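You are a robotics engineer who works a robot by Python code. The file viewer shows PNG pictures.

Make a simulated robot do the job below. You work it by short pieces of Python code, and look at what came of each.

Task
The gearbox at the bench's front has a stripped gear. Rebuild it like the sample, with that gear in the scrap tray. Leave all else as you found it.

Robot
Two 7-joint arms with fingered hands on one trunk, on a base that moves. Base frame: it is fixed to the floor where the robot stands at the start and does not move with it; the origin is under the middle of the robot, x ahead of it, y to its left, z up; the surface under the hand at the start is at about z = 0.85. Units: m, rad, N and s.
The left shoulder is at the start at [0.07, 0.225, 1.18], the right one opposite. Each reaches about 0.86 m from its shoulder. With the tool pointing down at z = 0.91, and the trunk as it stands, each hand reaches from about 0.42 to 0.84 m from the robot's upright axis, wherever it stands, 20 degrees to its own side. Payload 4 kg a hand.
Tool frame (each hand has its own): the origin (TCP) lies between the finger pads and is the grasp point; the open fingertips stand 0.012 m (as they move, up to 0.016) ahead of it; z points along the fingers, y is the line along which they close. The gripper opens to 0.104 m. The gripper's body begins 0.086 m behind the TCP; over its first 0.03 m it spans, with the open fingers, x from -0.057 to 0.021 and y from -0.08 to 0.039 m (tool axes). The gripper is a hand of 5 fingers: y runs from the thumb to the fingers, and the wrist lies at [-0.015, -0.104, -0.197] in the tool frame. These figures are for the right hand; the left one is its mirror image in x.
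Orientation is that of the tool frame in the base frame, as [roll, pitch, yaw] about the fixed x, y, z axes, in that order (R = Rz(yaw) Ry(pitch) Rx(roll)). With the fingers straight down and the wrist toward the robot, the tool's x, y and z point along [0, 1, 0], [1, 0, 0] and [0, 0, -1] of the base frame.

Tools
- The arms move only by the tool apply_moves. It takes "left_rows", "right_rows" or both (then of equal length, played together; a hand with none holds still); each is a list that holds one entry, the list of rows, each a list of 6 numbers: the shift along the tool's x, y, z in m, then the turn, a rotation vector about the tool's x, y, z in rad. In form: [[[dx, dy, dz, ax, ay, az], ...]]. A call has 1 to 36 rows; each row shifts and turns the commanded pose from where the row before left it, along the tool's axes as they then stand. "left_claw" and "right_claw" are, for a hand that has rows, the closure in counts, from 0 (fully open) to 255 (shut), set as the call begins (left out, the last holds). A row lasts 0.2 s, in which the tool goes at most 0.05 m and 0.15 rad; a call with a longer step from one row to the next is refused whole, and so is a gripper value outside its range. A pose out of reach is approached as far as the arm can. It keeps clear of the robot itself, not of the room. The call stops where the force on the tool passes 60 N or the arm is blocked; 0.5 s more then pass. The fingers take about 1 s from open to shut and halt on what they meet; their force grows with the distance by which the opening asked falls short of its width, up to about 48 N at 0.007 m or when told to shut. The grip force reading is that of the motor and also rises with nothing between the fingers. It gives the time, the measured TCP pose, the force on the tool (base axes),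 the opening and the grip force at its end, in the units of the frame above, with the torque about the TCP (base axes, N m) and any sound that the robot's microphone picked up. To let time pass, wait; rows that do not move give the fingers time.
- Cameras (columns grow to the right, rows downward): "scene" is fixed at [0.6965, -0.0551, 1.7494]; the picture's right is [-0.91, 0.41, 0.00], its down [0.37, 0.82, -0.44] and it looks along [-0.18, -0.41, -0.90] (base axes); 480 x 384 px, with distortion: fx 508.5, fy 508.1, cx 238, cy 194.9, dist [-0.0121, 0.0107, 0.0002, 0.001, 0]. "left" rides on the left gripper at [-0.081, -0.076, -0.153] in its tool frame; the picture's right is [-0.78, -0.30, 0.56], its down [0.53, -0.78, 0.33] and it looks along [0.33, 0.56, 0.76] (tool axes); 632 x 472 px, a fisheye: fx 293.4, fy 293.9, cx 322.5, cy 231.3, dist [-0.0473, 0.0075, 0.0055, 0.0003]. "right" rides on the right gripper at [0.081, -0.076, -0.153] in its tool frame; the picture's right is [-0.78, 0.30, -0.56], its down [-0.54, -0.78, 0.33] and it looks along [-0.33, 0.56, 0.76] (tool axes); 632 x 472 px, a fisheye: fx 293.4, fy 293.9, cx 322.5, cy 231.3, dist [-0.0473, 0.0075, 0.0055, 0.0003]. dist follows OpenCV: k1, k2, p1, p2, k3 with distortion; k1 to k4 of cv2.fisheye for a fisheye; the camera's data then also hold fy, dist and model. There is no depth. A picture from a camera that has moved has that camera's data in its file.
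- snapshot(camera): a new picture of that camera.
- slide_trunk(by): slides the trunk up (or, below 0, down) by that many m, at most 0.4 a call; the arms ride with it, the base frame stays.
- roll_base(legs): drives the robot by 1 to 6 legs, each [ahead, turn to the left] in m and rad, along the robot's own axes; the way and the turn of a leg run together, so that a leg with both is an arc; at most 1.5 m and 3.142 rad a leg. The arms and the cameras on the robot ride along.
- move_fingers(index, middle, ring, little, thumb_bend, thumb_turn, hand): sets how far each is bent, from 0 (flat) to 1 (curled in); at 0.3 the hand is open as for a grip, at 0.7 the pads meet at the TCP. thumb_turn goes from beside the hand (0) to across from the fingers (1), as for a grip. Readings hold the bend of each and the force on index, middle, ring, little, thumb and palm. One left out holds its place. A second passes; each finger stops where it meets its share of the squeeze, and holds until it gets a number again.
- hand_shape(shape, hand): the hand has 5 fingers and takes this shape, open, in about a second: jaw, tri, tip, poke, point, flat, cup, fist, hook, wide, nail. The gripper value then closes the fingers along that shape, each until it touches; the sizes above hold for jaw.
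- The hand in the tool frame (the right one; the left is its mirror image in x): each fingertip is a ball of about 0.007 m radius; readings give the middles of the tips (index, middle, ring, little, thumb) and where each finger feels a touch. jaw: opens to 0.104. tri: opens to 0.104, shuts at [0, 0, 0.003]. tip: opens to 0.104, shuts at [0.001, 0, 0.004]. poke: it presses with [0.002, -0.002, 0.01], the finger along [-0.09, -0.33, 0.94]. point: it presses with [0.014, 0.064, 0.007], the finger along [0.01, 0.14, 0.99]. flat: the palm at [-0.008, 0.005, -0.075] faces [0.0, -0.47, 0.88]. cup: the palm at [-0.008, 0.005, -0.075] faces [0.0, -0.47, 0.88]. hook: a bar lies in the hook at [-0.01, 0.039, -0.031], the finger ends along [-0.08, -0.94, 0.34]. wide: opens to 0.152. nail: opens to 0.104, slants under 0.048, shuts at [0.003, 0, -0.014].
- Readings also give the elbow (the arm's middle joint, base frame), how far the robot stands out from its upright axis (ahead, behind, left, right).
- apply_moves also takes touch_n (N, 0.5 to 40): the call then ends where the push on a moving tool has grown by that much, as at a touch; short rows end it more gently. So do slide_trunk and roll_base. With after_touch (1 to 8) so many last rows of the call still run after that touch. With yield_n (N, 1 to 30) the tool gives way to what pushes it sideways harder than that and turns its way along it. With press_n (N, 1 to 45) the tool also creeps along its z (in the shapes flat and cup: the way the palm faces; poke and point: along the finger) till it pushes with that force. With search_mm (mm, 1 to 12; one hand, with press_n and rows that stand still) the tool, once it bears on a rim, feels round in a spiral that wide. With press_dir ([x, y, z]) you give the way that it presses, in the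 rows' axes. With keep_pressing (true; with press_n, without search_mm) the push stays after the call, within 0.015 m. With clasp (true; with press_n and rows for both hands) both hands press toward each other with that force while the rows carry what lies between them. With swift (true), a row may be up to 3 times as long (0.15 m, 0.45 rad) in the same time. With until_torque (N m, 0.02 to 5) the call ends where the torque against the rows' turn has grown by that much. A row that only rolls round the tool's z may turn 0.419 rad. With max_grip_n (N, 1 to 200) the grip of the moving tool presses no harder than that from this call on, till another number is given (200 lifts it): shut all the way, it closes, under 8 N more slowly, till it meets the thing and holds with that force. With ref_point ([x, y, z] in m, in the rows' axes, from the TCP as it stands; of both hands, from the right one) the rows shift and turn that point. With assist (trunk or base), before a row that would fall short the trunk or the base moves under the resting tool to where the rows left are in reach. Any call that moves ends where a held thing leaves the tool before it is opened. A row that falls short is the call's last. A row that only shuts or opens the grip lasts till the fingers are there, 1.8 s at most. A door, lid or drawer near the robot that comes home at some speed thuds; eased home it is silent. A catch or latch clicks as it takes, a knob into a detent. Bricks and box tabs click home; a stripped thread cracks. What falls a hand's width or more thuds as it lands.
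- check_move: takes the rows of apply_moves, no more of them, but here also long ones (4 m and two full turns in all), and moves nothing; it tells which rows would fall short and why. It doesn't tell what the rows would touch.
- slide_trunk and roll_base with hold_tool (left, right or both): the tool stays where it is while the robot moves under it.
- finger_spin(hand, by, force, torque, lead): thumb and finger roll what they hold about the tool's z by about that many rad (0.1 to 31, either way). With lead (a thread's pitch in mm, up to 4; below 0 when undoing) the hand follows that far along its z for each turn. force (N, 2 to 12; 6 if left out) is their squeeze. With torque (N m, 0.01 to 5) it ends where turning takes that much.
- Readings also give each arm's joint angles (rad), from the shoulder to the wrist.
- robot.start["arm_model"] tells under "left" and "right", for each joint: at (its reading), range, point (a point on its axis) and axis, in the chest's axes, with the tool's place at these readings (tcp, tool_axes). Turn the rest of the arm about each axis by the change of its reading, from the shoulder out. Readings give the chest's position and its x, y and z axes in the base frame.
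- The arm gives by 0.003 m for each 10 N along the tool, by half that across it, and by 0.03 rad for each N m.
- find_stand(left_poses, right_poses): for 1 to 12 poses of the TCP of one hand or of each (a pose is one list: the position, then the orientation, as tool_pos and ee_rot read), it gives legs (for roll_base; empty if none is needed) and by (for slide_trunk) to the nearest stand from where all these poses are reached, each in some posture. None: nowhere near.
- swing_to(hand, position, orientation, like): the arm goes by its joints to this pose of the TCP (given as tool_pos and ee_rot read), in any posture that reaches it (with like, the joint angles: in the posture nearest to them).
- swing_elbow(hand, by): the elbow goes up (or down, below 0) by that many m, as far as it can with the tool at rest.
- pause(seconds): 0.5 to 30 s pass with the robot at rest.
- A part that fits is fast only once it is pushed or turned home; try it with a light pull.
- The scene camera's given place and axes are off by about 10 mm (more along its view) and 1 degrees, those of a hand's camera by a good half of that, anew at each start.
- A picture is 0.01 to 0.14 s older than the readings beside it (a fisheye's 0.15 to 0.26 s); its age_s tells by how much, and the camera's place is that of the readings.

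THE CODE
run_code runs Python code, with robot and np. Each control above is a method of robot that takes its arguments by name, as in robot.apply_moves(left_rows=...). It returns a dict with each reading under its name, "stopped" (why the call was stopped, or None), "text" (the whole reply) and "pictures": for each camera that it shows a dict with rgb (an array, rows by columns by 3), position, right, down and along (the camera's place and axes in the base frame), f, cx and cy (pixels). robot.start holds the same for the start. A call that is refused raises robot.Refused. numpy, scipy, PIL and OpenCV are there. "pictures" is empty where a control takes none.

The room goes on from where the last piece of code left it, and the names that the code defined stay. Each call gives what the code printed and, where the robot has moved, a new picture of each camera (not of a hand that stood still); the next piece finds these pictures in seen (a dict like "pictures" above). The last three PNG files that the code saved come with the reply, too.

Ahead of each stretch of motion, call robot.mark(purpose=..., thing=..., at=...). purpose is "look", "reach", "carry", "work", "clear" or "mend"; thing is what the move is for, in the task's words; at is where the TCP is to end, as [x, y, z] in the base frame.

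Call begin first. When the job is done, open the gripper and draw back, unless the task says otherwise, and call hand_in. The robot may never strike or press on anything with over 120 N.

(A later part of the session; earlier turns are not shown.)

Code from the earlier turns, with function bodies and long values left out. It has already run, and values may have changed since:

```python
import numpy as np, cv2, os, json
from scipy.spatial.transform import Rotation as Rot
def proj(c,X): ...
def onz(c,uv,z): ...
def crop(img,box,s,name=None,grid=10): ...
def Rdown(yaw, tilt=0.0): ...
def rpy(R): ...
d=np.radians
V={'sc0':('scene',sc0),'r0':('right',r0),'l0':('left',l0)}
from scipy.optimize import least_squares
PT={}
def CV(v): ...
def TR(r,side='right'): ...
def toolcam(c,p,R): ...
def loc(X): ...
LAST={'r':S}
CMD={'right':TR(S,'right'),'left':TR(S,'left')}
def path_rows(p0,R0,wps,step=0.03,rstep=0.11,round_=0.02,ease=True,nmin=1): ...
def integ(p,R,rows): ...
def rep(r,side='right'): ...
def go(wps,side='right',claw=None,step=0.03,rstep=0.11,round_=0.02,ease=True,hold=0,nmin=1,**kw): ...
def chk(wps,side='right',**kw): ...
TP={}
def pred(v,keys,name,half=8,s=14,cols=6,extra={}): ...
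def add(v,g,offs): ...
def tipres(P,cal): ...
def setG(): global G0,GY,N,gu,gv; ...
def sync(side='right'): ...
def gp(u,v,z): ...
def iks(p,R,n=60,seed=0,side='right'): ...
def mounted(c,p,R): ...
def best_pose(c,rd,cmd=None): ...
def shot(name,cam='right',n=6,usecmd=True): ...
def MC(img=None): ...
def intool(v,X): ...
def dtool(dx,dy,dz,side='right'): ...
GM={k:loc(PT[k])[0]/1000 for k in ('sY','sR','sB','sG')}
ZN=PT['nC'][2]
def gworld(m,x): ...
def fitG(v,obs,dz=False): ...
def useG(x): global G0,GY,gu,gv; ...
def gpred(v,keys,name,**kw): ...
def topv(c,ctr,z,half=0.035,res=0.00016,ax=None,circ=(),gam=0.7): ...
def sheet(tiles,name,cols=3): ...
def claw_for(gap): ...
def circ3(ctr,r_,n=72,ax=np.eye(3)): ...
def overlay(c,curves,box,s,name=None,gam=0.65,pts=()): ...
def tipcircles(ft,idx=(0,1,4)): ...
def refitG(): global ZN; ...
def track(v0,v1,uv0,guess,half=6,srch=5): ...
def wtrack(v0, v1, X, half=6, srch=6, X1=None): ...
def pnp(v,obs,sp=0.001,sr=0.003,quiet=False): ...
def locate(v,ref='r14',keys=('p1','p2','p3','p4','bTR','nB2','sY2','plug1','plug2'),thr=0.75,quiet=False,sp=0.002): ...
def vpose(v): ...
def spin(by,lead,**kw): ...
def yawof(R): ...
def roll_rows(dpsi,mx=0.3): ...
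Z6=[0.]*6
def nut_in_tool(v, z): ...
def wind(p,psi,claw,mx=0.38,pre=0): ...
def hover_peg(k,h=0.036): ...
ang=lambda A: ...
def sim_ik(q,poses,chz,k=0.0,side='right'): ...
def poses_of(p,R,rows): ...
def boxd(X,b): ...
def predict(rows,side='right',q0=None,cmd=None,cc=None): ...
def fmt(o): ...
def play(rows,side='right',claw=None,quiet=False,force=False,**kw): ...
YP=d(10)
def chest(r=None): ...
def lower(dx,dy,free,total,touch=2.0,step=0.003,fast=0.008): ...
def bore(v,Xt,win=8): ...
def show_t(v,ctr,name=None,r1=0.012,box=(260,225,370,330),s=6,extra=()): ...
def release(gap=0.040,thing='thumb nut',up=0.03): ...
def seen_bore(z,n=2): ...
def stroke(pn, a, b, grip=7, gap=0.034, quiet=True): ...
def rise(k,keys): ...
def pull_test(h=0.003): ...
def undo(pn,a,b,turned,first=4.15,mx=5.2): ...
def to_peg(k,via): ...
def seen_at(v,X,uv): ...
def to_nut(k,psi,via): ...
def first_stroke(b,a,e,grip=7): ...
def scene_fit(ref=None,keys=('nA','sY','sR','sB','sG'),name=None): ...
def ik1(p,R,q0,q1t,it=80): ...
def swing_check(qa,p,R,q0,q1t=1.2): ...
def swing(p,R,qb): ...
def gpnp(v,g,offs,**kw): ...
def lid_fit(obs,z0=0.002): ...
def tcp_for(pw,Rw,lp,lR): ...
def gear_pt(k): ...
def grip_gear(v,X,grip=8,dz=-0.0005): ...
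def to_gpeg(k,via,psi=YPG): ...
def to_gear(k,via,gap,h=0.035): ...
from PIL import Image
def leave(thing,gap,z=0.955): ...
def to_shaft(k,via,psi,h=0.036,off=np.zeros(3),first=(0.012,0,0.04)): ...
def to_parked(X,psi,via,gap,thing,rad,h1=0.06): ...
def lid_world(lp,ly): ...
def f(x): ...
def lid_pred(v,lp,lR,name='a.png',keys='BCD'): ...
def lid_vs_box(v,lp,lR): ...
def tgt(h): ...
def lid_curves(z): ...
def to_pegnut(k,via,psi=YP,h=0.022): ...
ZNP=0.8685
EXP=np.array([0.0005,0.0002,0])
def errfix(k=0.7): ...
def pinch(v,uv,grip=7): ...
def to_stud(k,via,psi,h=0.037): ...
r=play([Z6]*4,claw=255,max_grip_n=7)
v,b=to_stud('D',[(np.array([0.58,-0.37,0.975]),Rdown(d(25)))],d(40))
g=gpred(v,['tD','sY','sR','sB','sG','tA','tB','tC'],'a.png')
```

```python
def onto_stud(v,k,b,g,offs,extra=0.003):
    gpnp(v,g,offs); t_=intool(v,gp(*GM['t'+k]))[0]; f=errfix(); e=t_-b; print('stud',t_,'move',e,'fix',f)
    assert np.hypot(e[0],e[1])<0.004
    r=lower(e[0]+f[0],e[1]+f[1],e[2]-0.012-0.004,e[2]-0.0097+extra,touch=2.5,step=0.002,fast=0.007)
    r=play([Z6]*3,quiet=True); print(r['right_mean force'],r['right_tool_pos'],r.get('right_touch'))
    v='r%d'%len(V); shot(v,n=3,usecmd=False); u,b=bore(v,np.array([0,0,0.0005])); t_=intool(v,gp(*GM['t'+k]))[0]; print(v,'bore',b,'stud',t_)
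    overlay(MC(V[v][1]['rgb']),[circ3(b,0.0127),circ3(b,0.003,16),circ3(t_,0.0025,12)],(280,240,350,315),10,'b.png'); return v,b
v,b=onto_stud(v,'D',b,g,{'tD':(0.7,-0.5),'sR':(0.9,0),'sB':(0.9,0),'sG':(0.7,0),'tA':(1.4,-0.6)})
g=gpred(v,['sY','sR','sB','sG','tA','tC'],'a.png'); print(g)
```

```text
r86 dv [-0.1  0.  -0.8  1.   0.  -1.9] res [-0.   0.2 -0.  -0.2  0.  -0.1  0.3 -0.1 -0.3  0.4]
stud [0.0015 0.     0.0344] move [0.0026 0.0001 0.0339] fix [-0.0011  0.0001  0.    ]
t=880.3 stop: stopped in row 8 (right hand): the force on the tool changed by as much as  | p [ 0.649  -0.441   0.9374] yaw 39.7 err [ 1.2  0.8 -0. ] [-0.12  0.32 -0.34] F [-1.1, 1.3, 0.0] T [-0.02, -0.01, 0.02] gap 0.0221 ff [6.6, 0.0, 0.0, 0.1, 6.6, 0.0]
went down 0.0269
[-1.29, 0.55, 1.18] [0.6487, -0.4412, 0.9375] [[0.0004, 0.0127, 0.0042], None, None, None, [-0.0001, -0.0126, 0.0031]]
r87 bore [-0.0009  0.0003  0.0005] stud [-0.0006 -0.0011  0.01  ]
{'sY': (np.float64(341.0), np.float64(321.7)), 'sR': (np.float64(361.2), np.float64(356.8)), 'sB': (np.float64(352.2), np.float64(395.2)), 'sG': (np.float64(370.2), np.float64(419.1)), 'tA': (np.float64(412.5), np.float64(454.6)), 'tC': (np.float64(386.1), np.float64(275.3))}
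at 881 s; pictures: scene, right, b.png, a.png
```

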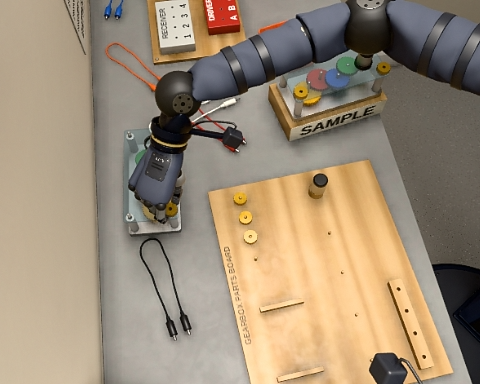

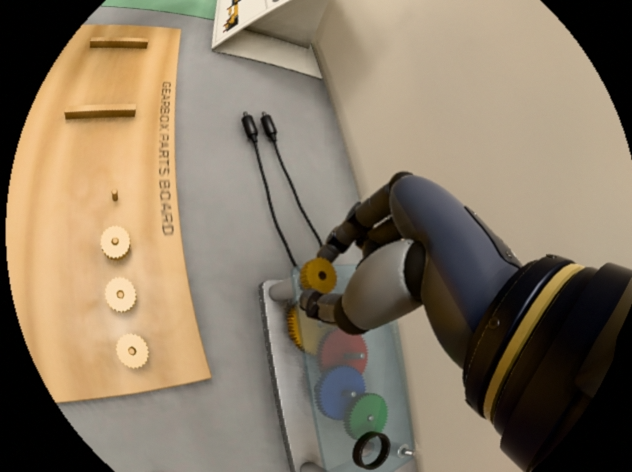

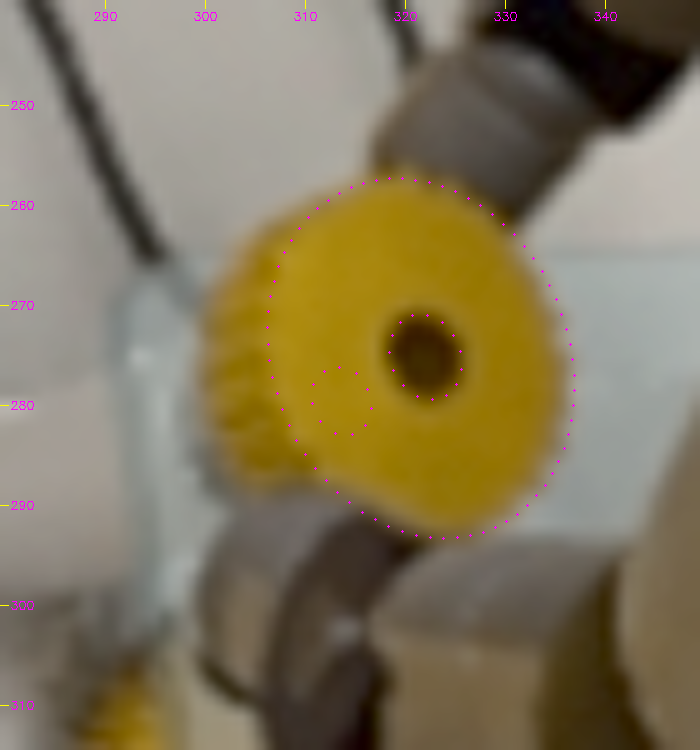

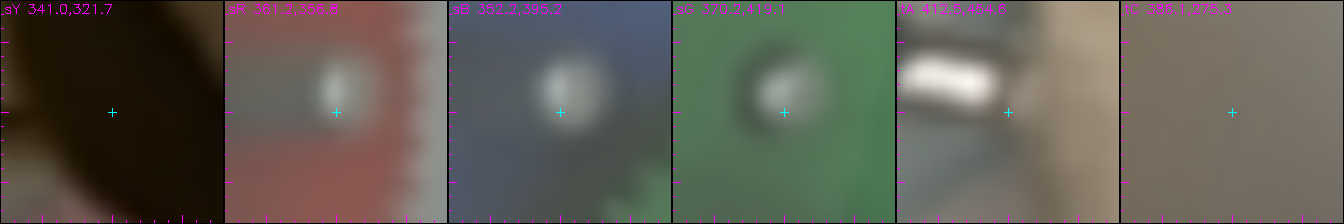

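```python
def start_nut(b,a,e,push=0.0008):
    p,R=CMD['right']; C=p+R@np.r_[b[:2],0]; pm,Rm=TR(LAST['r']); Cm=pm+Rm@np.r_[b[:2],0]
    robot.mark(purpose='work',thing='thumb nut',at=[float(Cm[0]),float(Cm[1]),0.932])
    ys=a+np.cumsum([-w[5] for w in roll_rows(e-a,0.25)]); rows=[]; q,Q=p,R
    for i,y in enumerate(ys):
        R2=Rdown(y); p2=C-R2@np.r_[b[:2],0]-[0,0,push*min(1,(i+1)/2)+0.001*abs(y-a)/2/np.pi]
        rows.append([float(x) for x in np.r_[Q.T@(p2-q),Rot.from_matrix(Q.T@R2).as_rotvec()]]); q,Q=p2,R2
    r=play(rows); print([r['right_fingertips'][i] for i in (0,4)])
    return np.r_[(Cm-EXP)[:2],0.9365]
def nut_height(k,offs=None):
    v='r%d'%len(V); shot(v,n=3,usecmd=False); u,b=bore(v,np.array([0,0,0.0])); X=gp(*GM['n'+k])
    s=least_squares(lambda z:proj(CV(v),np.r_[X[:2],z])-u,[0.93]); print(v,'bore',u,b,'above tight %.4f'%(s.x[0]-ZN),s.fun)
    overlay(MC(V[v][1]['rgb']),[circ3(b,0.0127)],(280,240,350,315),10,'b.png'); return v
pD=start_nut(b,d(40),d(-55)); turned=d(95); print(pD,gp(*GM['tD']))
for i in range(5):
    r=stroke(pD-[0,0,0.001*turned/(2*np.pi)],d(40),d(-55)); turned+=d(95)
r=play([Z6]*2,quiet=True); print(turned/2/np.pi,r['right_joint angles']); v=nut_height('D')
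g=gpred(v,['sY','sR','sB','sG','tA','tC'],'a.png'); print(g)
```

```text
t=883.1 stop: None | p [ 0.6503 -0.4426  0.9388] yaw -55.2 err [ 1.2 -1.1  2.4] [-0.06  0.24 -0.16] F [-3.3, 0.7, 0.0] T [0.02, -0.02, 0.04] gap 0.02 ff [4.5, 0.0, 0.0, 0.0, 7.3, 0.0]
[[0.0, 0.0165, 0.0038], [-0.0015, -0.0195, 0.0024]]
[ 0.649  -0.4419  0.9365] [ 0.6486 -0.443   0.9273]
t=889 open 0.0345 F[-0.8, -0.1, 0.4] | F[-5.0, -0.7, -0.5] Tz 0.02 ff [4.1 7.4] tips [-0.0006  0.0162  0.0038] [-0.002  -0.0202  0.0033] z 0.9365 ez 1.17  []
t=896 open 0.0355 F[-0.6, -0.7, -0.2] | F[-5.4, 0.1, -0.4] Tz 0.02 ff [4.1 7.3] tips [0.0003 0.0157 0.0036] [-0.0029 -0.02    0.003 ] z 0.9364 ez 1.17  []
t=903 open 0.0343 F[0.4, 0.4, -0.1] | F[-5.2, -1.1, -0.6] Tz 0.06 ff [4.6 7.4] tips [0.0001 0.0154 0.0041] [-0.0016 -0.0204  0.0033] z 0.9350 ez 1.18  []
t=910 open 0.0353 F[1.0, 0.2, 1.0] | F[-5.4, -0.7, -0.4] Tz 0.06 ff [5.  7.8] tips [-0.0007  0.0155  0.0043] [-0.0011 -0.0206  0.003 ] z 0.9349 ez 1.18  []
t=917 open 0.0337 F[0.5, 0.3, 0.5] | F[-6.4, -2.5, 0.5] Tz 0.04 ff [4.9 7.6] tips [0.0001 0.0155 0.0034] [-0.0017 -0.0202  0.0037] z 0.9365 ez 1.17  []
1.5833333333333335 [0.792, 1.274, -0.929, 1.503, 0.723, -1.368, 1.499]
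r88 bore [320.5589 276.8572] [ 0.     -0.0017  0.    ] above tight 0.0030 [-0.7105 -1.8411]
{'sY': (np.float64(327.8), np.float64(241.8)), 'sR': (np.float64(352.2), np.float64(224.7)), 'sB': (np.float64(378.5), np.float64(239.8)), 'sG': (np.float64(392.4), np.float64(225.2)), 'tA': (np.float64(421.1), np.float64(195.8)), 'tC': (np.float64(293.0), np.float64(180.7))}
at 918 s; pictures: scene, right, b.png, a.png
```

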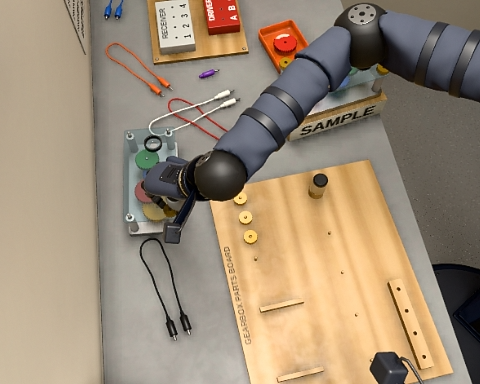

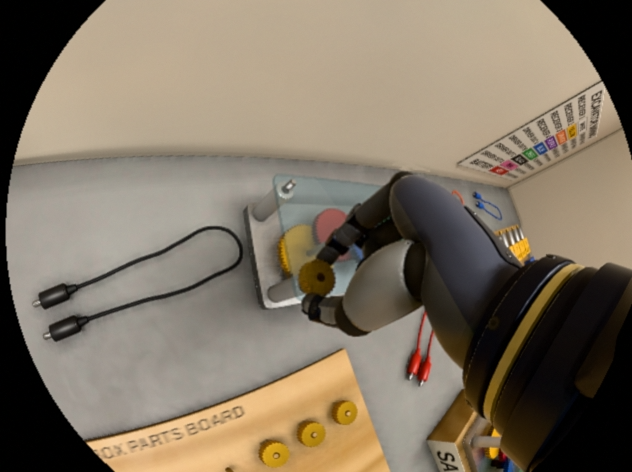

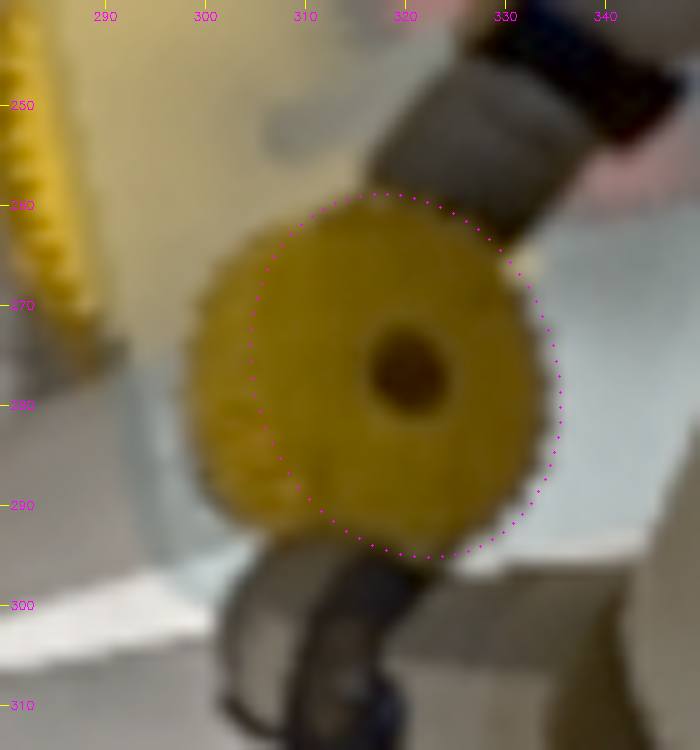

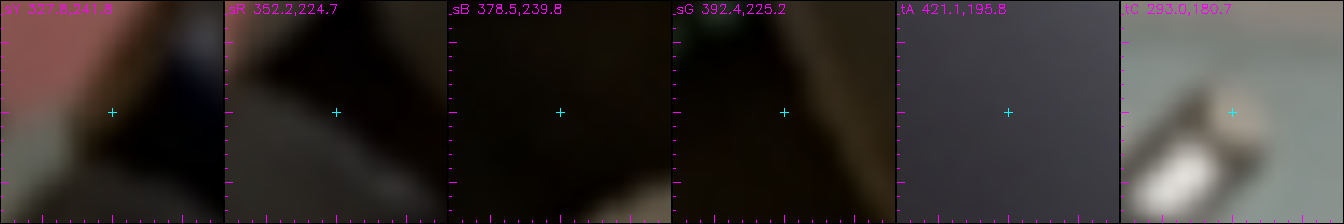

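```python
pD=pD+[-0.0013,-0.0002,0]
for i in range(8):
    r=stroke(pD-[0,0,0.001*turned/(2*np.pi)],d(40),d(-55)); turned+=d(95)
r=play([Z6]*2,quiet=True); print(turned/2/np.pi,r['right_joint angles']); v=nut_height('D')
```

```text
t=924 open 0.0338 F[0.2, 1.2, 0.4] | F[-3.6, 1.5, 0.1] Tz 0.06 ff [4.8 7.9] tips [-0.0005  0.016   0.0044] [-0.002  -0.0199  0.0041] z 0.9351 ez 1.18  []
t=930 open 0.0348 F[-0.1, 0.0, 1.2] | F[-1.0, 0.3, 0.1] Tz 0.03 ff [5.6 7.6] tips [0.0003 0.0158 0.0044] [-0.0019 -0.0198  0.0034] z 0.9352 ez 1.18  []
t=937 open 0.0331 F[0.2, -0.8, 0.2] | F[-3.8, 0.0, -0.3] Tz 0.04 ff [4.7 7.7] tips [-0.0007  0.0173  0.0043] [-0.0006 -0.0183  0.0036] z 0.9334 ez 1.18  []
t=943 open 0.0325 F[1.1, -0.9, 0.7] | F[-3.6, -0.3, 0.3] Tz 0.02 ff [4.3 7.4] tips [0.0017 0.0171 0.0032] [-0.0012 -0.0195  0.0032] z 0.9338 ez 1.18  []
t=950 open 0.0343 F[-0.6, -0.4, 0.5] | F[-2.9, 2.2, 0.4] Tz 0.02 ff [4.8 8. ] tips [-0.0004  0.0172  0.0042] [-0.0002 -0.0185  0.003 ] z 0.9343 ez 1.18  []
t=956 open 0.0353 F[-0.2, 0.5, 1.0] | F[-4.4, 2.0, 0.2] Tz 0.08 ff [3.4 7.5] tips [0.0003 0.0159 0.003 ] [-0.0009 -0.02    0.0036] z 0.9344 ez 1.18  []
t=963 open 0.0340 F[-0.7, -0.8, -0.1] | F[-2.0, -0.7, 0.3] Tz 0.02 ff [6.5 7.3] tips [-0.0001  0.0156  0.0043] [-0.001  -0.0184  0.0036] z 0.9337 ez 1.18  []
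t=969 open 0.0338 F[0.5, 0.7, 0.2] | F[-1.8, 0.8, 0.4] Tz -0.01 ff [7.6 7.7] tips [-0.0001  0.016   0.0037] [-0.0001 -0.0196  0.0038] z 0.9334 ez 1.19  []
3.6944444444444446 [0.827, 1.278, -0.997, 1.494, 0.733, -1.342, 1.515]
r89 bore [320.2522 276.0453] [ 0.0005 -0.0013  0.    ] above tight 0.0019 [-0.4309 -1.1326]
at 970 s; pictures: scene, b.png
```

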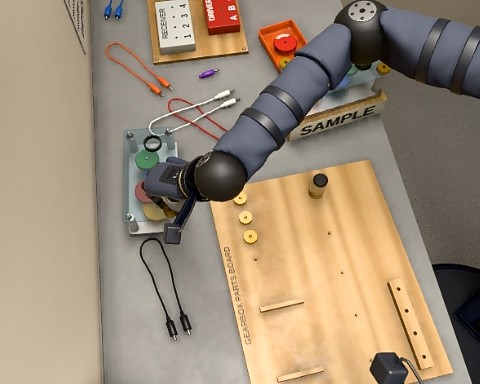

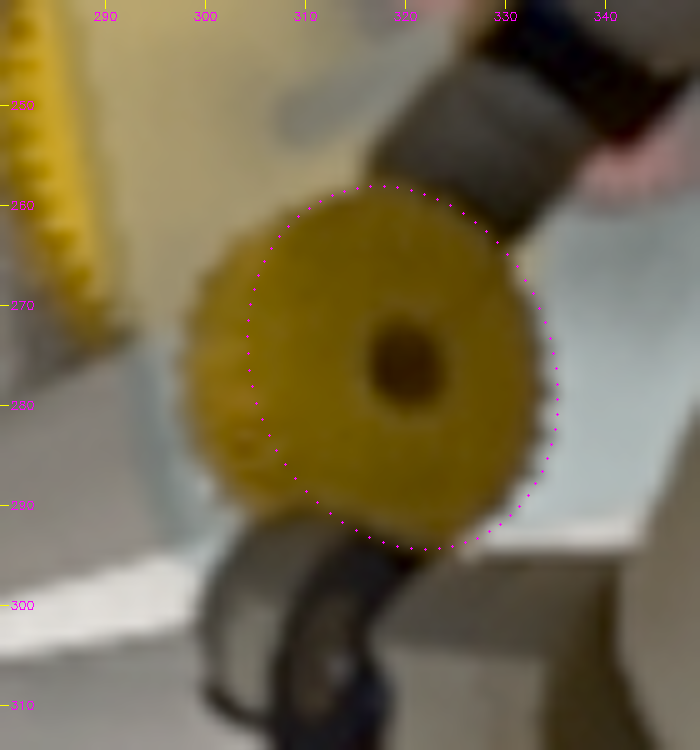

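```python
def tstroke(pn,a,b,tq=0.1,grip=7,gap=0.034,mx=0.2):
    p0,R0=CMD['right']; y0=yawof(R0); y1=y0+np.clip(a-y0,-0.06,0.06)
    rows=[Z6]+path_rows(p0,R0,[(pn,Rdown(y1))],0.01,0.15,0,False)+(roll_rows(a-y1,0.36) if abs(a-y1)>1e-4 else [])
    r1=play(rows,claw=claw_for(gap),quiet=True)
    if r1['stopped']: rep(r1); raise RuntimeError('stopped in wind')
    r=play([Z6]*3+roll_rows(b-a,mx),claw=255,max_grip_n=grip,until_torque=tq,quiet=True)
    ft=np.array(r['right_fingertips']); ye=yawof(TR(r)[1])
    print('t=%.0f yaw %.0f F%s T %s ff %s tips %s %s z %.4f'%(r['clock'],np.degrees(ye),r['right_wrist_force'],r['right_ft_torque'],np.array(r['right_finger forces'])[[0,4]],ft[0],ft[4],r['right_tool_pos'][2]),r['stopped'] or '',[l for l in r['text'].split('\n') if ':' not in l or 'sound' in l])
    return r,a-ye
pD=pD+[-0.0004,0.0002,0]
for i in range(5):
    r,dt=tstroke(pD-[0,0,0.001*min(turned/(2*np.pi),4.4)],d(40),d(-55)); turned+=dt
    if r['stopped']: break
r=play([Z6]*3,quiet=True); print(turned/2/np.pi,r['right_ft_torque'],r['right_mean force']); v=nut_height('D')
```

```text
t=977 yaw -55 F[-1.1, -1.3, 2.3] T [-0.03, -0.06, 0.05] ff [6.7 4.7] tips [0.0008 0.0162 0.0029] [-0.0006 -0.0209  0.0016] z 0.9324  []
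t=983 yaw -55 F[-0.6, 0.5, 1.6] T [-0.05, -0.06, 0.06] ff [10.   7.6] tips [0.0008 0.0158 0.0041] [ 0.0004 -0.0197  0.0024] z 0.9328  []
t=994 yaw -55 F[1.5, -1.9, 2.4] T [-0.02, -0.07, 0.08] ff [9.6 5.4] tips [0.0012 0.0144 0.0034] [-0.0008 -0.0212  0.0017] z 0.9322  []
t=1002 yaw -52 F[-5.0, 0.0, 1.2] T [0.03, 0.02, 0.06] ff [3.6 7. ] tips [-0.0007  0.0151  0.0029] [-0.0007 -0.0188  0.0032] z 0.9333 stopped in row 13 (right hand): the torque grew by the amount asked; the commanded pose is now the measured one []
4.742590091981454 [0.0, 0.03, 0.08] [-5.52, -0.38, 1.92]
r90 bore [315.02   273.2597] [ 0.0049 -0.0016  0.    ] above tight 0.0012 [-1.0727 -2.5154]
at 1003 s; pictures: scene, right, b.png
```

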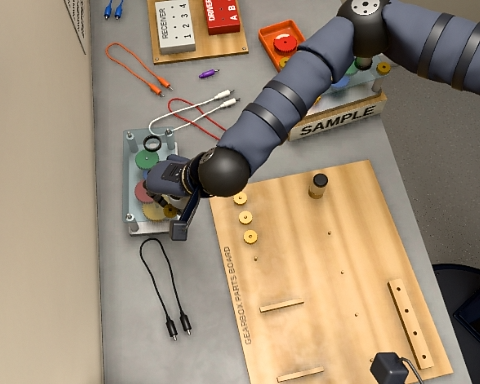

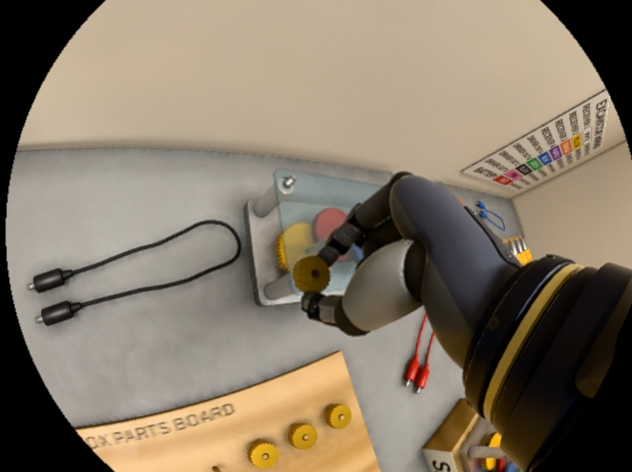

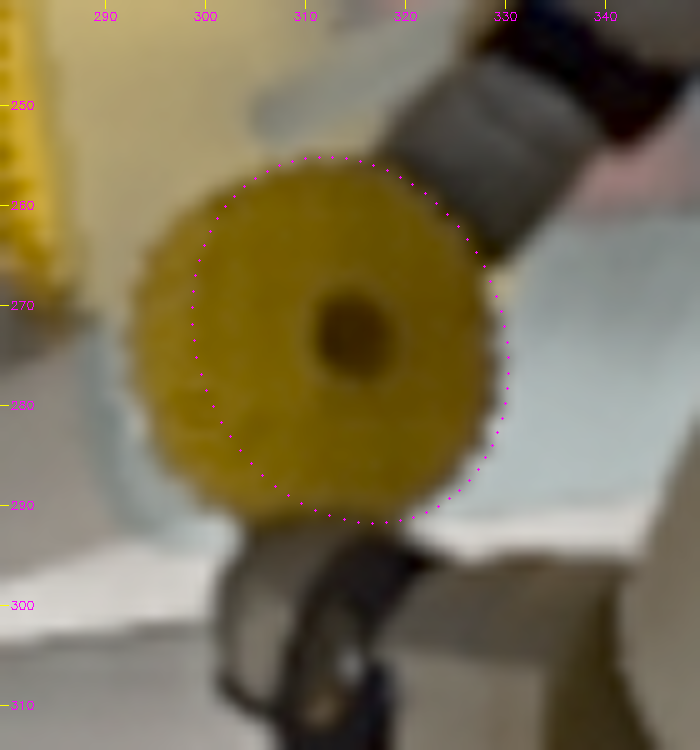

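```python
r=LAST['r']; print(r['right_tool_pos'],CMD['right'][0],pD,r['chest position'],r['right_joint angles'],r['right_fingertips'],r.get('right_touch'))
vs='sc%d'%len(V); shot(vs,'scene',4)
g=gpred(vs,['tA','tB','tC','sG','sB','sY'],'a.png'); print(g)
g2=gpred(v,['tC','sY'],'b.png'); print(g2)
for k in ('r88','r89','r90'): print(k,TP[k][0][0])
ims=[overlay(CV(k),[circ3(gp(*GM['nD']),0.0127),circ3(gp(*GM['nD']),0.003,12),circ3(gp(*GM['tC']),0.0025,12)]+lid_curves(0.9206),(235,160,345,320),4,None) for k in ('r88','r89','r90')]
Image.fromarray(np.hstack(ims)).save('c.png')
```

```text
[0.6437, -0.4471, 0.9334] [ 0.644  -0.4471  0.9333] [ 0.6473 -0.4419  0.9365] [0.0002, -0.0002, 1.2517] [0.84, 1.311, -1.042, 1.517, 0.744, -1.29, 1.506] [[-0.0007, 0.0151, 0.0029], [-0.0092, -0.0024, -0.0588], [-0.0246, -0.0042, -0.0647], [-0.0372, -0.0054, -0.0705], [-0.0007, -0.0188, 0.0032]] [[0.003, 0.0115, 0.0049], None, None, None, [0.001, -0.0141, 0.0023]]
{'tA': (np.float64(128.8), np.float64(132.0)), 'tB': (np.float64(167.7), np.float64(129.1)), 'tC': (np.float64(128.1), np.float64(213.8)), 'sG': (np.float64(146.4), np.float64(157.6)), 'sB': (np.float64(154.4), np.float64(169.7)), 'sY': (np.float64(154.5), np.float64(199.1))}
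{'tC': (np.float64(292.3), np.float64(175.6)), 'sY': (np.float64(325.8), np.float64(239.1))}
r88 [ 0.6483 -0.4439  0.9361]
r89 [ 0.6481 -0.4447  0.9339]
r90 [ 0.6438 -0.4476  0.9333]
at 1003 s; pictures: a.png, b.png, c.png
```

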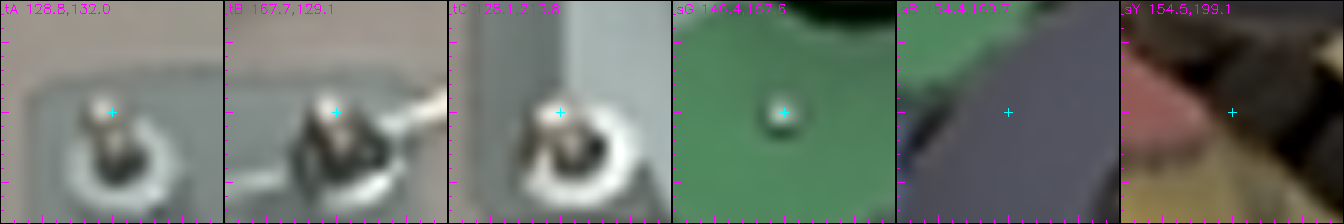

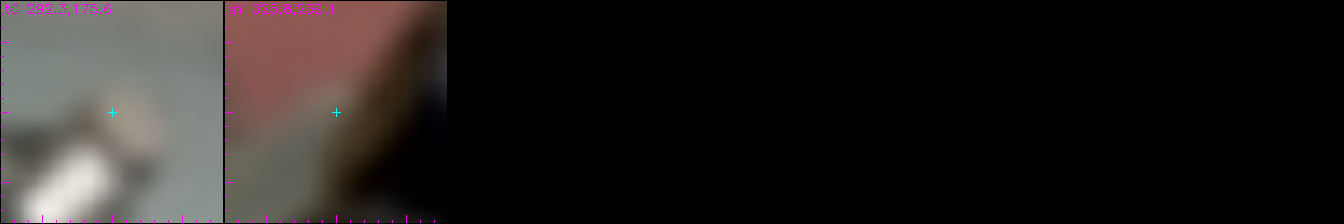

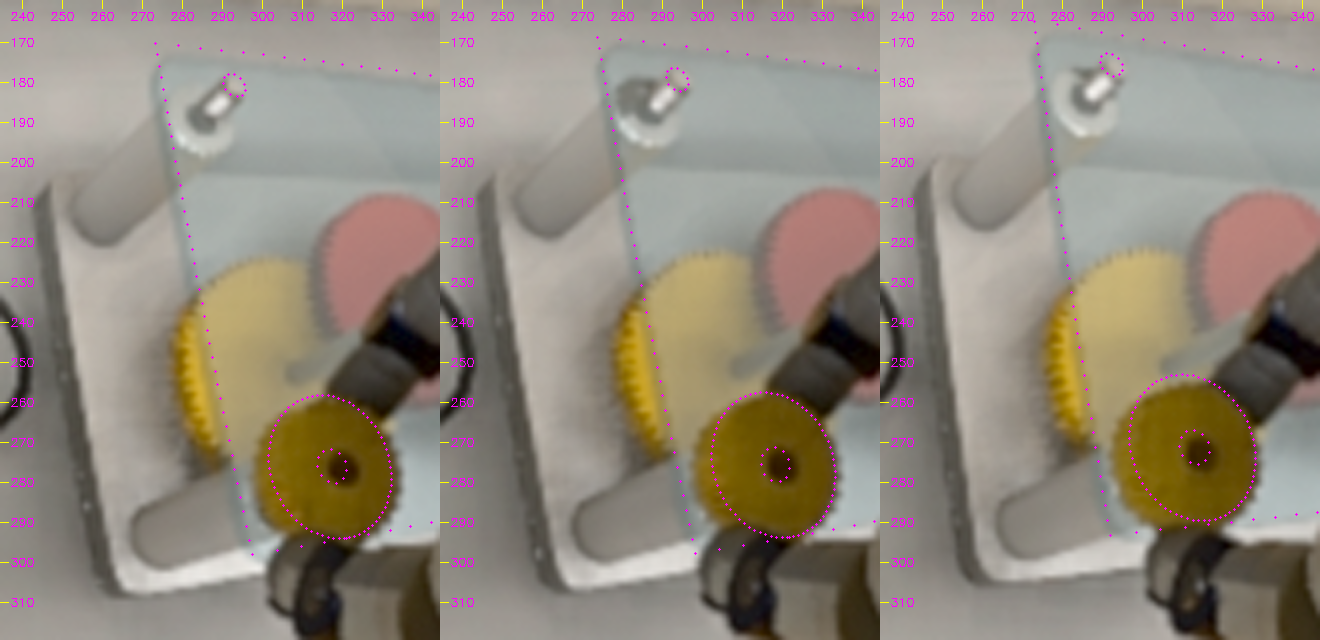

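```python
import cv2
def unwrap(v,b,rs=np.linspace(0.009,0.0155,27),n=360):
    img=V[v][1]['rgb'].astype(np.float32); th=np.radians(np.arange(n)*360/n)
    P=np.array([[b[0]+r_*np.cos(t),b[1]+r_*np.sin(t),b[2]] for r_ in rs for t in th]); U=proj(MC(),P).astype(np.float32).reshape(len(rs),n,2)
    return cv2.remap(img,U[...,0],U[...,1],cv2.INTER_CUBIC)
def side(v,b,zs=np.linspace(-0.002,0.010,25),rad=0.0122,n=360):
    img=V[v][1]['rgb'].astype(np.float32); th=np.radians(np.arange(n)*360/n-180)
    P=np.array([[b[0]+rad*np.cos(t),b[1]+rad*np.sin(t),b[2]+z] for z in zs for t in th]); U=proj(MC(),P).astype(np.float32).reshape(len(zs),n,2)
    return cv2.remap(img,U[...,0],U[...,1],cv2.INTER_CUBIC)
ims=[]
for k in ('r86','r87','r88','r89','r90'):
    u,b_=bore(k,np.array([0.002 if k=='r90' else 0,0,0.0005])); a=side(k,b_)[:,90:240]; a=a/np.percentile(a[...,0],90)*220
    ims.append(cv2.resize(np.clip(a,0,255).astype(np.uint8),None,fx=8,fy=6,interpolation=cv2.INTER_CUBIC))
Image.fromarray(np.vstack(ims)).save('a.png')
```

```text
at 1003 s; pictures: a.png
```

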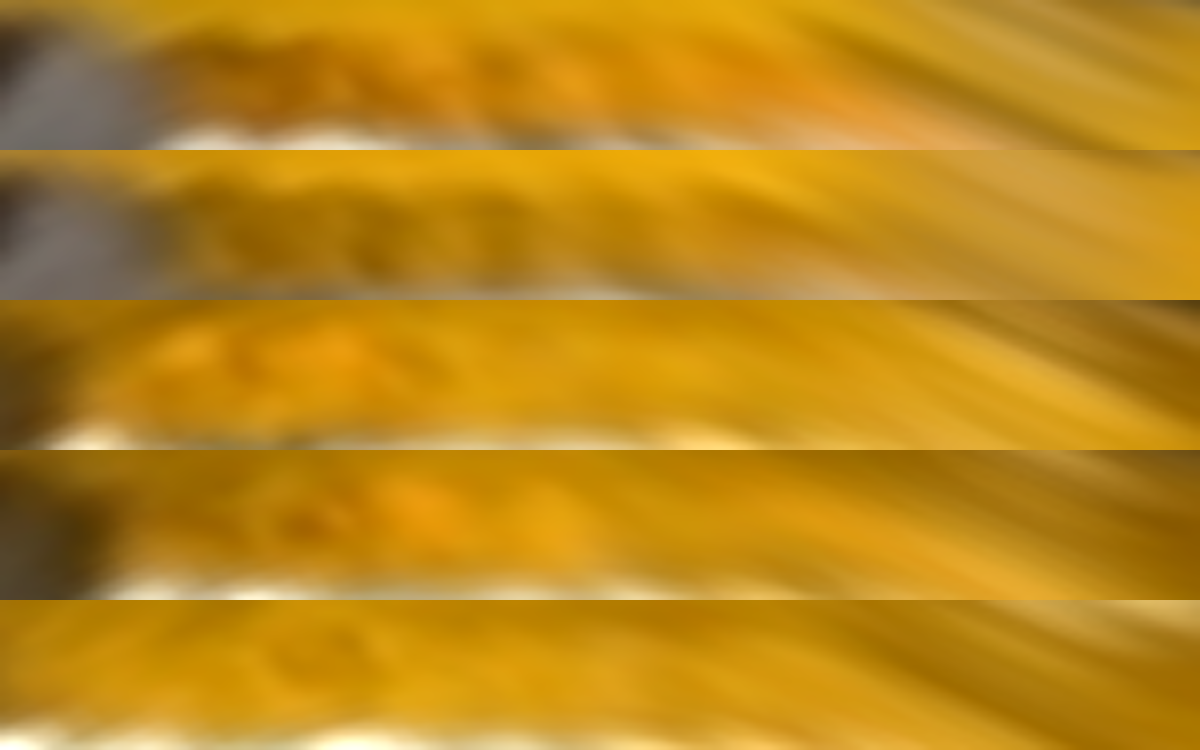

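```python
pD=np.array([0.6474,-0.4424,0.9342])
r,dt=tstroke(pD,d(0),d(-50),tq=0.11,grip=12,mx=0.1)
T=[r['right_ft_torque'][2]]
r=play([Z6]*2,quiet=True); T.append(r['right_ft_torque'][2]); print(np.degrees(dt),T,r['right_mean force'],r['right_tool_pos'],r['chest position'],r.get('right_touch'))
v=nut_height('D'); g=gpred(v,['tC','sY','sR','sB','sG','tB'],'a.png'); print(g)
```

```text
t=1009 yaw -23 F[1.0, 1.9, 0.3] T [-0.01, -0.01, 0.11] ff [12.8 10.7] tips [0.0015 0.0142 0.005 ] [-0.0006 -0.0213  0.0019] z 0.9329 stopped in row 9 (right hand): the torque grew by the amount asked; the commanded pose is now the measured one []
22.84949495908404 [0.11, 0.08] [1.4, 1.81, 0.65] [0.6518, -0.439, 0.9338] [0.0009, 0.0008, 1.2503] [[-0.0008, 0.0095, 0.0043], None, None, None, [0.001, -0.0147, 0.0028]]
r92 bore [323.5624 280.1949] [-0.003  -0.0027  0.    ] above tight -0.0011 [0.0087 0.0233]
{'tC': (np.float64(342.0), np.float64(200.3)), 'sY': (np.float64(349.9), np.float64(269.5)), 'sR': (np.float64(379.6), np.float64(270.3)), 'sB': (np.float64(398.7), np.float64(297.5)), 'sG': (np.float64(417.9), np.float64(294.0)), 'tB': (np.float64(452.3), np.float64(344.9))}
at 1010 s; pictures: scene, right, b.png, a.png
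```

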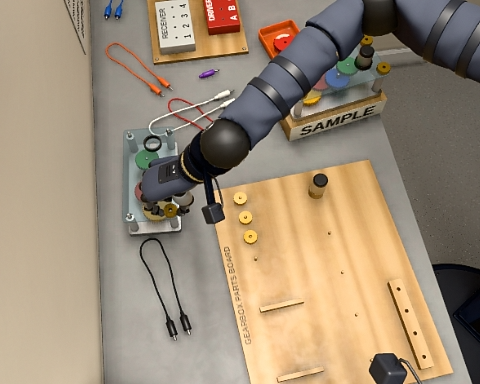

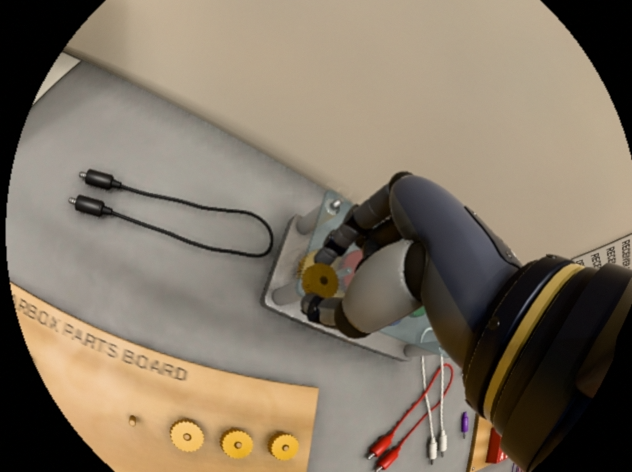

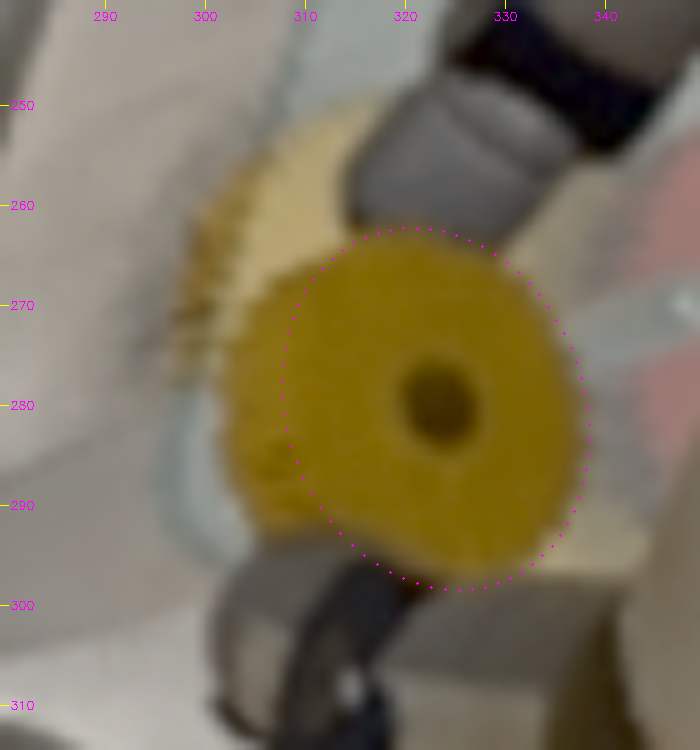

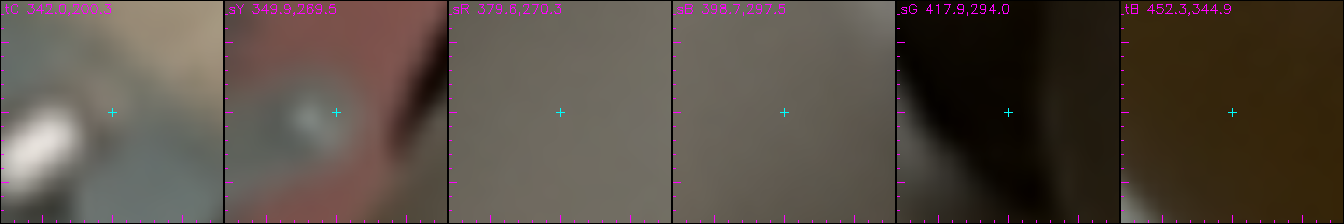

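```python
def leave_nut(z=0.965):
    p,R=CMD['right']; robot.mark(purpose='clear',thing='thumb nut',at=[float(p[0]),float(p[1]),z])
    r=play([Z6],claw=claw_for(0.042),quiet=True); print(r['right_finger forces'],r['right_wrist_force'])
    r=go([(np.r_[p[:2],z],R)],step=0.012,ease=False); assert not r['stopped']
def to_pegnut(k,via,psi=YP,h=0.024):
    X=np.r_[PT[k][:2],ZNP]; robot.mark(purpose='reach',thing='thumb nut',at=[float(x) for x in X+[0,0,0.003]])
    wps=via+[(X+[0,0,h+0.03],Rdown(psi)),(X+[0,0,h],Rdown(psi))]
    print(fmt(predict(path_rows(*CMD['right'],wps+[(X,Rdown(psi))]))))
    r=go(wps,claw=claw_for(0.036),step=0.028,rstep=0.14,round_=0.015,hold=3); print(r['right_joint angles'],r['right_elbow'])
    v='r%d'%len(V); shot(v,n=3,usecmd=False); Xt=intool(v,X)[0]; print(v,'pred',Xt,proj(MC(),Xt))
    m=MC(V[v][1]['rgb']); overlay(m,[circ3(Xt,0.0125),circ3(Xt,0.003,16),circ3(Xt+[0,0,0.008],0.0125)],(265,245,345,325),10,'a.png'); return v,Xt
leave_nut(0.958)
v,Xt=to_pegnut('p4',[(np.array([0.58,-0.44,0.962]),Rdown(d(-5)))])
```

```text
[0.0, 0.1, 0.0, 0.1, 0.1, 0.0] [-0.6, -0.3, 0.4]
t=1012.8 stop: None | p [ 0.6507 -0.4398  0.96  ] yaw -23.0 err [0.1 0.4 2. ] [ 0.02  0.05 -0.11] F [-1.4, 0.9, -0.2] T [0.0, 0.01, -0.01] gap 0.0436 ff [0.0, 0.0, 0.0, 0.0, 0.1, 0.1]
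clr 0.054 wall 0.104 err 0.0000 ez 1.22 mg 0.66(j4) dq 0.09 q [ 0.65  1.75 -1.4   1.78  1.15 -0.19  0.52]
t=1015.3 stop: None | p [ 0.5102 -0.4408  0.8938] yaw 10.0 err [-0.8 -0.4  1.3] [ 0.05  0.04 -0.02] F [0.3, 1.0, -0.1] T [-0.02, 0.02, 0.0] gap 0.0375 ff [0.0, 0.0, 0.1, 0.0, 0.0, 0.0]
[0.613, 1.815, -1.325, 1.829, 1.281, -0.22, 0.415] [0.1788, -0.5204, 1.2923]
r93 pred [0.0006 0.0009 0.0255] [302.0805 280.8097]
at 1015 s; pictures: scene, right, a.png
```

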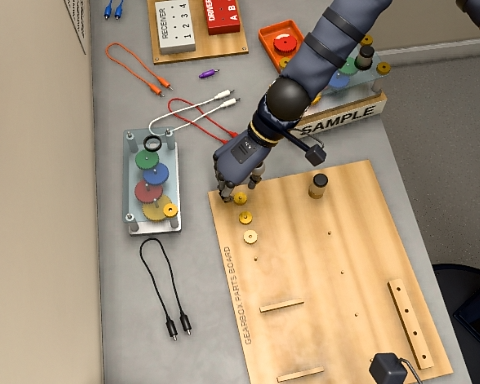

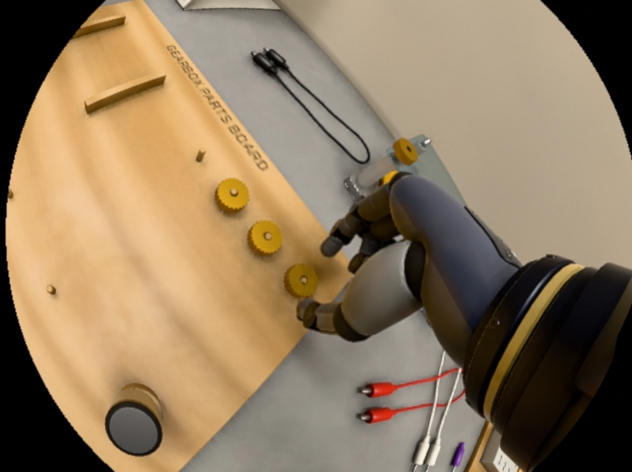

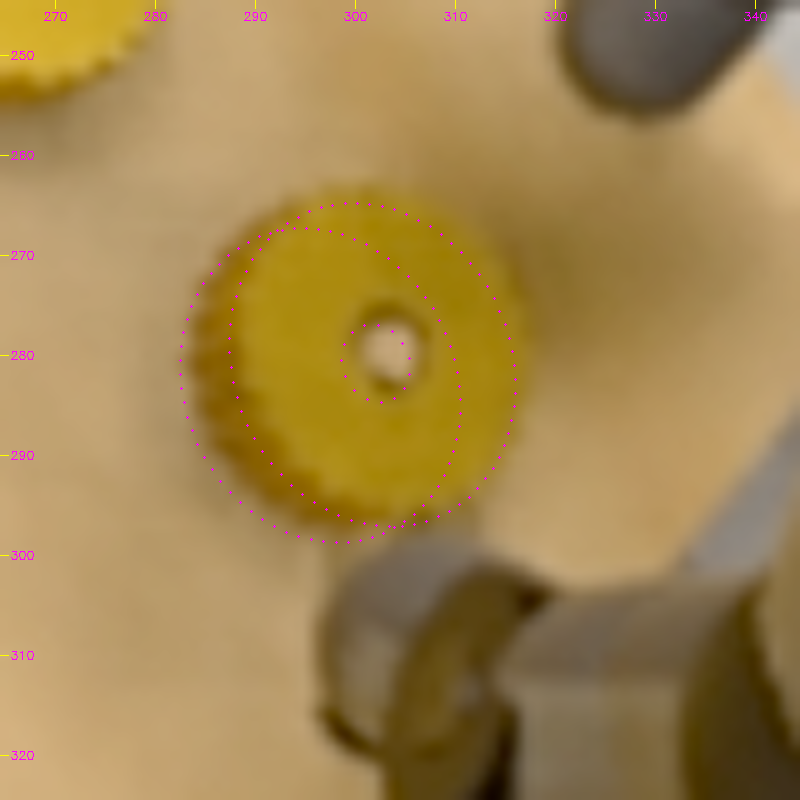

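```python
def pinch(v,uv,grip=7):
    z=TR(LAST['r'])[0][2]-ZNP; b=onz(MC(),uv,z); f=errfix(); print('nut in tool',b,'fix',f)
    dz=CMD['right'][0][2]-0.8714
    r=go([dtool(b[0]+f[0],b[1]+f[1],0.008),dtool(b[0]+f[0],b[1]+f[1],dz)],step=0.006,round_=0.001,ease=False,touch_n=4)
    if r['stopped'] and r['right_tool_pos'][2]>0.873: raise RuntimeError('touched early')
    r=play([Z6]*4,claw=255,max_grip_n=grip); print([r['right_fingertips'][i] for i in (0,4)],r.get('right_touch'))
    assert 0.015<r['right_finger_gap']<0.027
    return r
r=pinch(v,(303.3,279.2))
p,R=CMD['right']; X=gp(*GM['tA'])
rows=path_rows(p,R,[(p+[0,0,0.05],R),(np.array([0.56,-0.52,0.98]),Rdown(d(3))),(X+[0,0,0.06],Rdown(d(-4))),(X+[0,0,0.008],Rdown(d(-4)))],0.026,0.13,0.015)
print(fmt(predict(rows))); o=predict(rows+roll_rows(d(-76),0.15)); print(fmt(o),o['elbow'])
o=predict(rows+(roll_rows(d(-76),0.15)+roll_rows(d(76),0.15))*3); print(fmt(o),o['elbow'])
```

```text
nut in tool [0.0002 0.0025 0.0253] fix [-0.0003 -0.0009  0.    ]
t=1016.5 stop: None | p [ 0.5116 -0.4399  0.8713] yaw 10.0 err [-0.9  0.3 -0.1] [ 0.05  0.04 -0.02] F [0.0, 0.0, -0.5] T [0.02, 0.0, 0.02] gap 0.0375 ff [0.0, 0.1, 0.0, 0.1, 0.0, 0.1]
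t=1018.6 stop: None | p [ 0.5115 -0.4398  0.8717] yaw 10.0 err [-1.   0.4  0.3] [ 0.05  0.04 -0.02] F [0.5, 0.0, -0.4] T [-0.04, 0.01, 0.03] gap 0.0221 ff [6.4, 0.1, 0.0, 0.0, 6.4, 0.0]
[[0.001, 0.0145, 0.0042], [0.0003, -0.0209, 0.0019]] [[0.0006, 0.0114, 0.0036], None, None, None, [0.0004, -0.0155, 0.003]]
clr 0.063 wall 0.034 err 0.0000 ez 1.18 mg 0.51(j4) dq 0.08 q [ 0.9   1.27 -0.91  0.55  1.81 -0.85 -0.6 ]
clr 0.063 wall 0.014 err 0.0000 ez 1.18 mg 0.51(j4) dq 0.15 q [ 1.09  1.15 -1.15  0.71  0.83 -1.22  1.35] [ 0.3341 -0.4488  1.1817]
clr 0.063 wall 0.014 err 0.0000 ez 1.18 mg 0.51(j4) dq 0.15 q [ 0.93  1.27 -0.97  0.55  1.85 -0.84 -0.6 ] [ 0.2999 -0.4744  1.1843]
at 1019 s; pictures: scene, right
```

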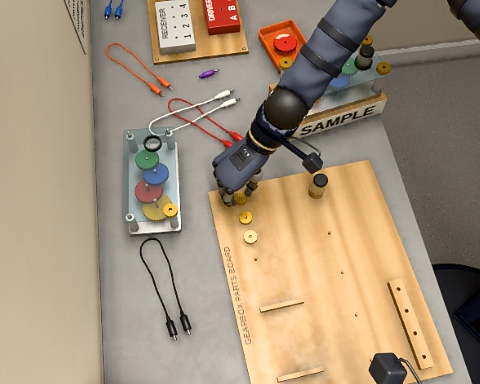

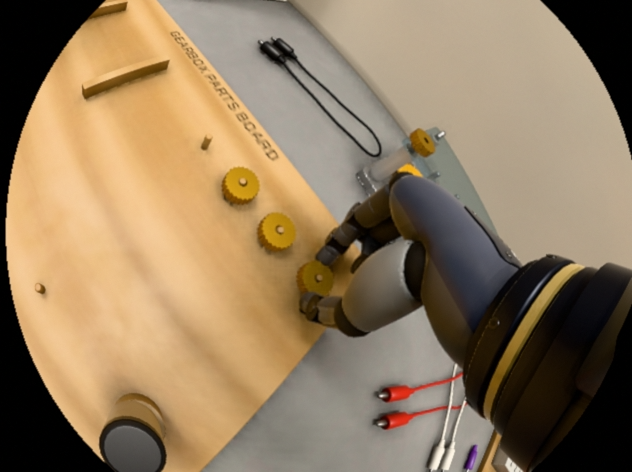

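```python
X=gp(*GM['tA']); robot.mark(purpose='carry',thing='thumb nut',at=[float(X[0]),float(X[1]),0.937])
p,R=CMD['right']; r=go([(p+[0,0,0.02],R)],step=0.005,ease=False); print([r['right_fingertips'][i] for i in (0,4)],r.get('right_touch'))
v='r%d'%len(V); shot(v,n=3,usecmd=False); u,b=bore(v,np.array([0,-0.002,0.002])); print(u,b)
overlay(MC(V[v][1]['rgb']),[circ3(b,0.0127),circ3(b,0.003,16),circ3(b+[0,0,0.008],0.0127)],(280,240,350,315),10,'b.png')
```

```text
t=1019.9 stop: None | p [ 0.5131 -0.4397  0.8929] yaw 10.0 err [0.6 0.5 1.5] [ 0.05  0.04 -0.02] F [-0.4, 0.0, -0.3] T [0.02, -0.02, -0.04] gap 0.0221 ff [6.2, 0.1, 0.0, 0.0, 6.2, 0.1]
[[0.0011, 0.0158, 0.0041], [0.0013, -0.0202, 0.003]] [[0.0006, 0.0103, 0.0043], None, None, None, [0.0011, -0.0139, 0.0032]]
[318.0572 276.8213] [ 0.0008 -0.0016  0.002 ]
at 1020 s; pictures: scene, right, b.png
```

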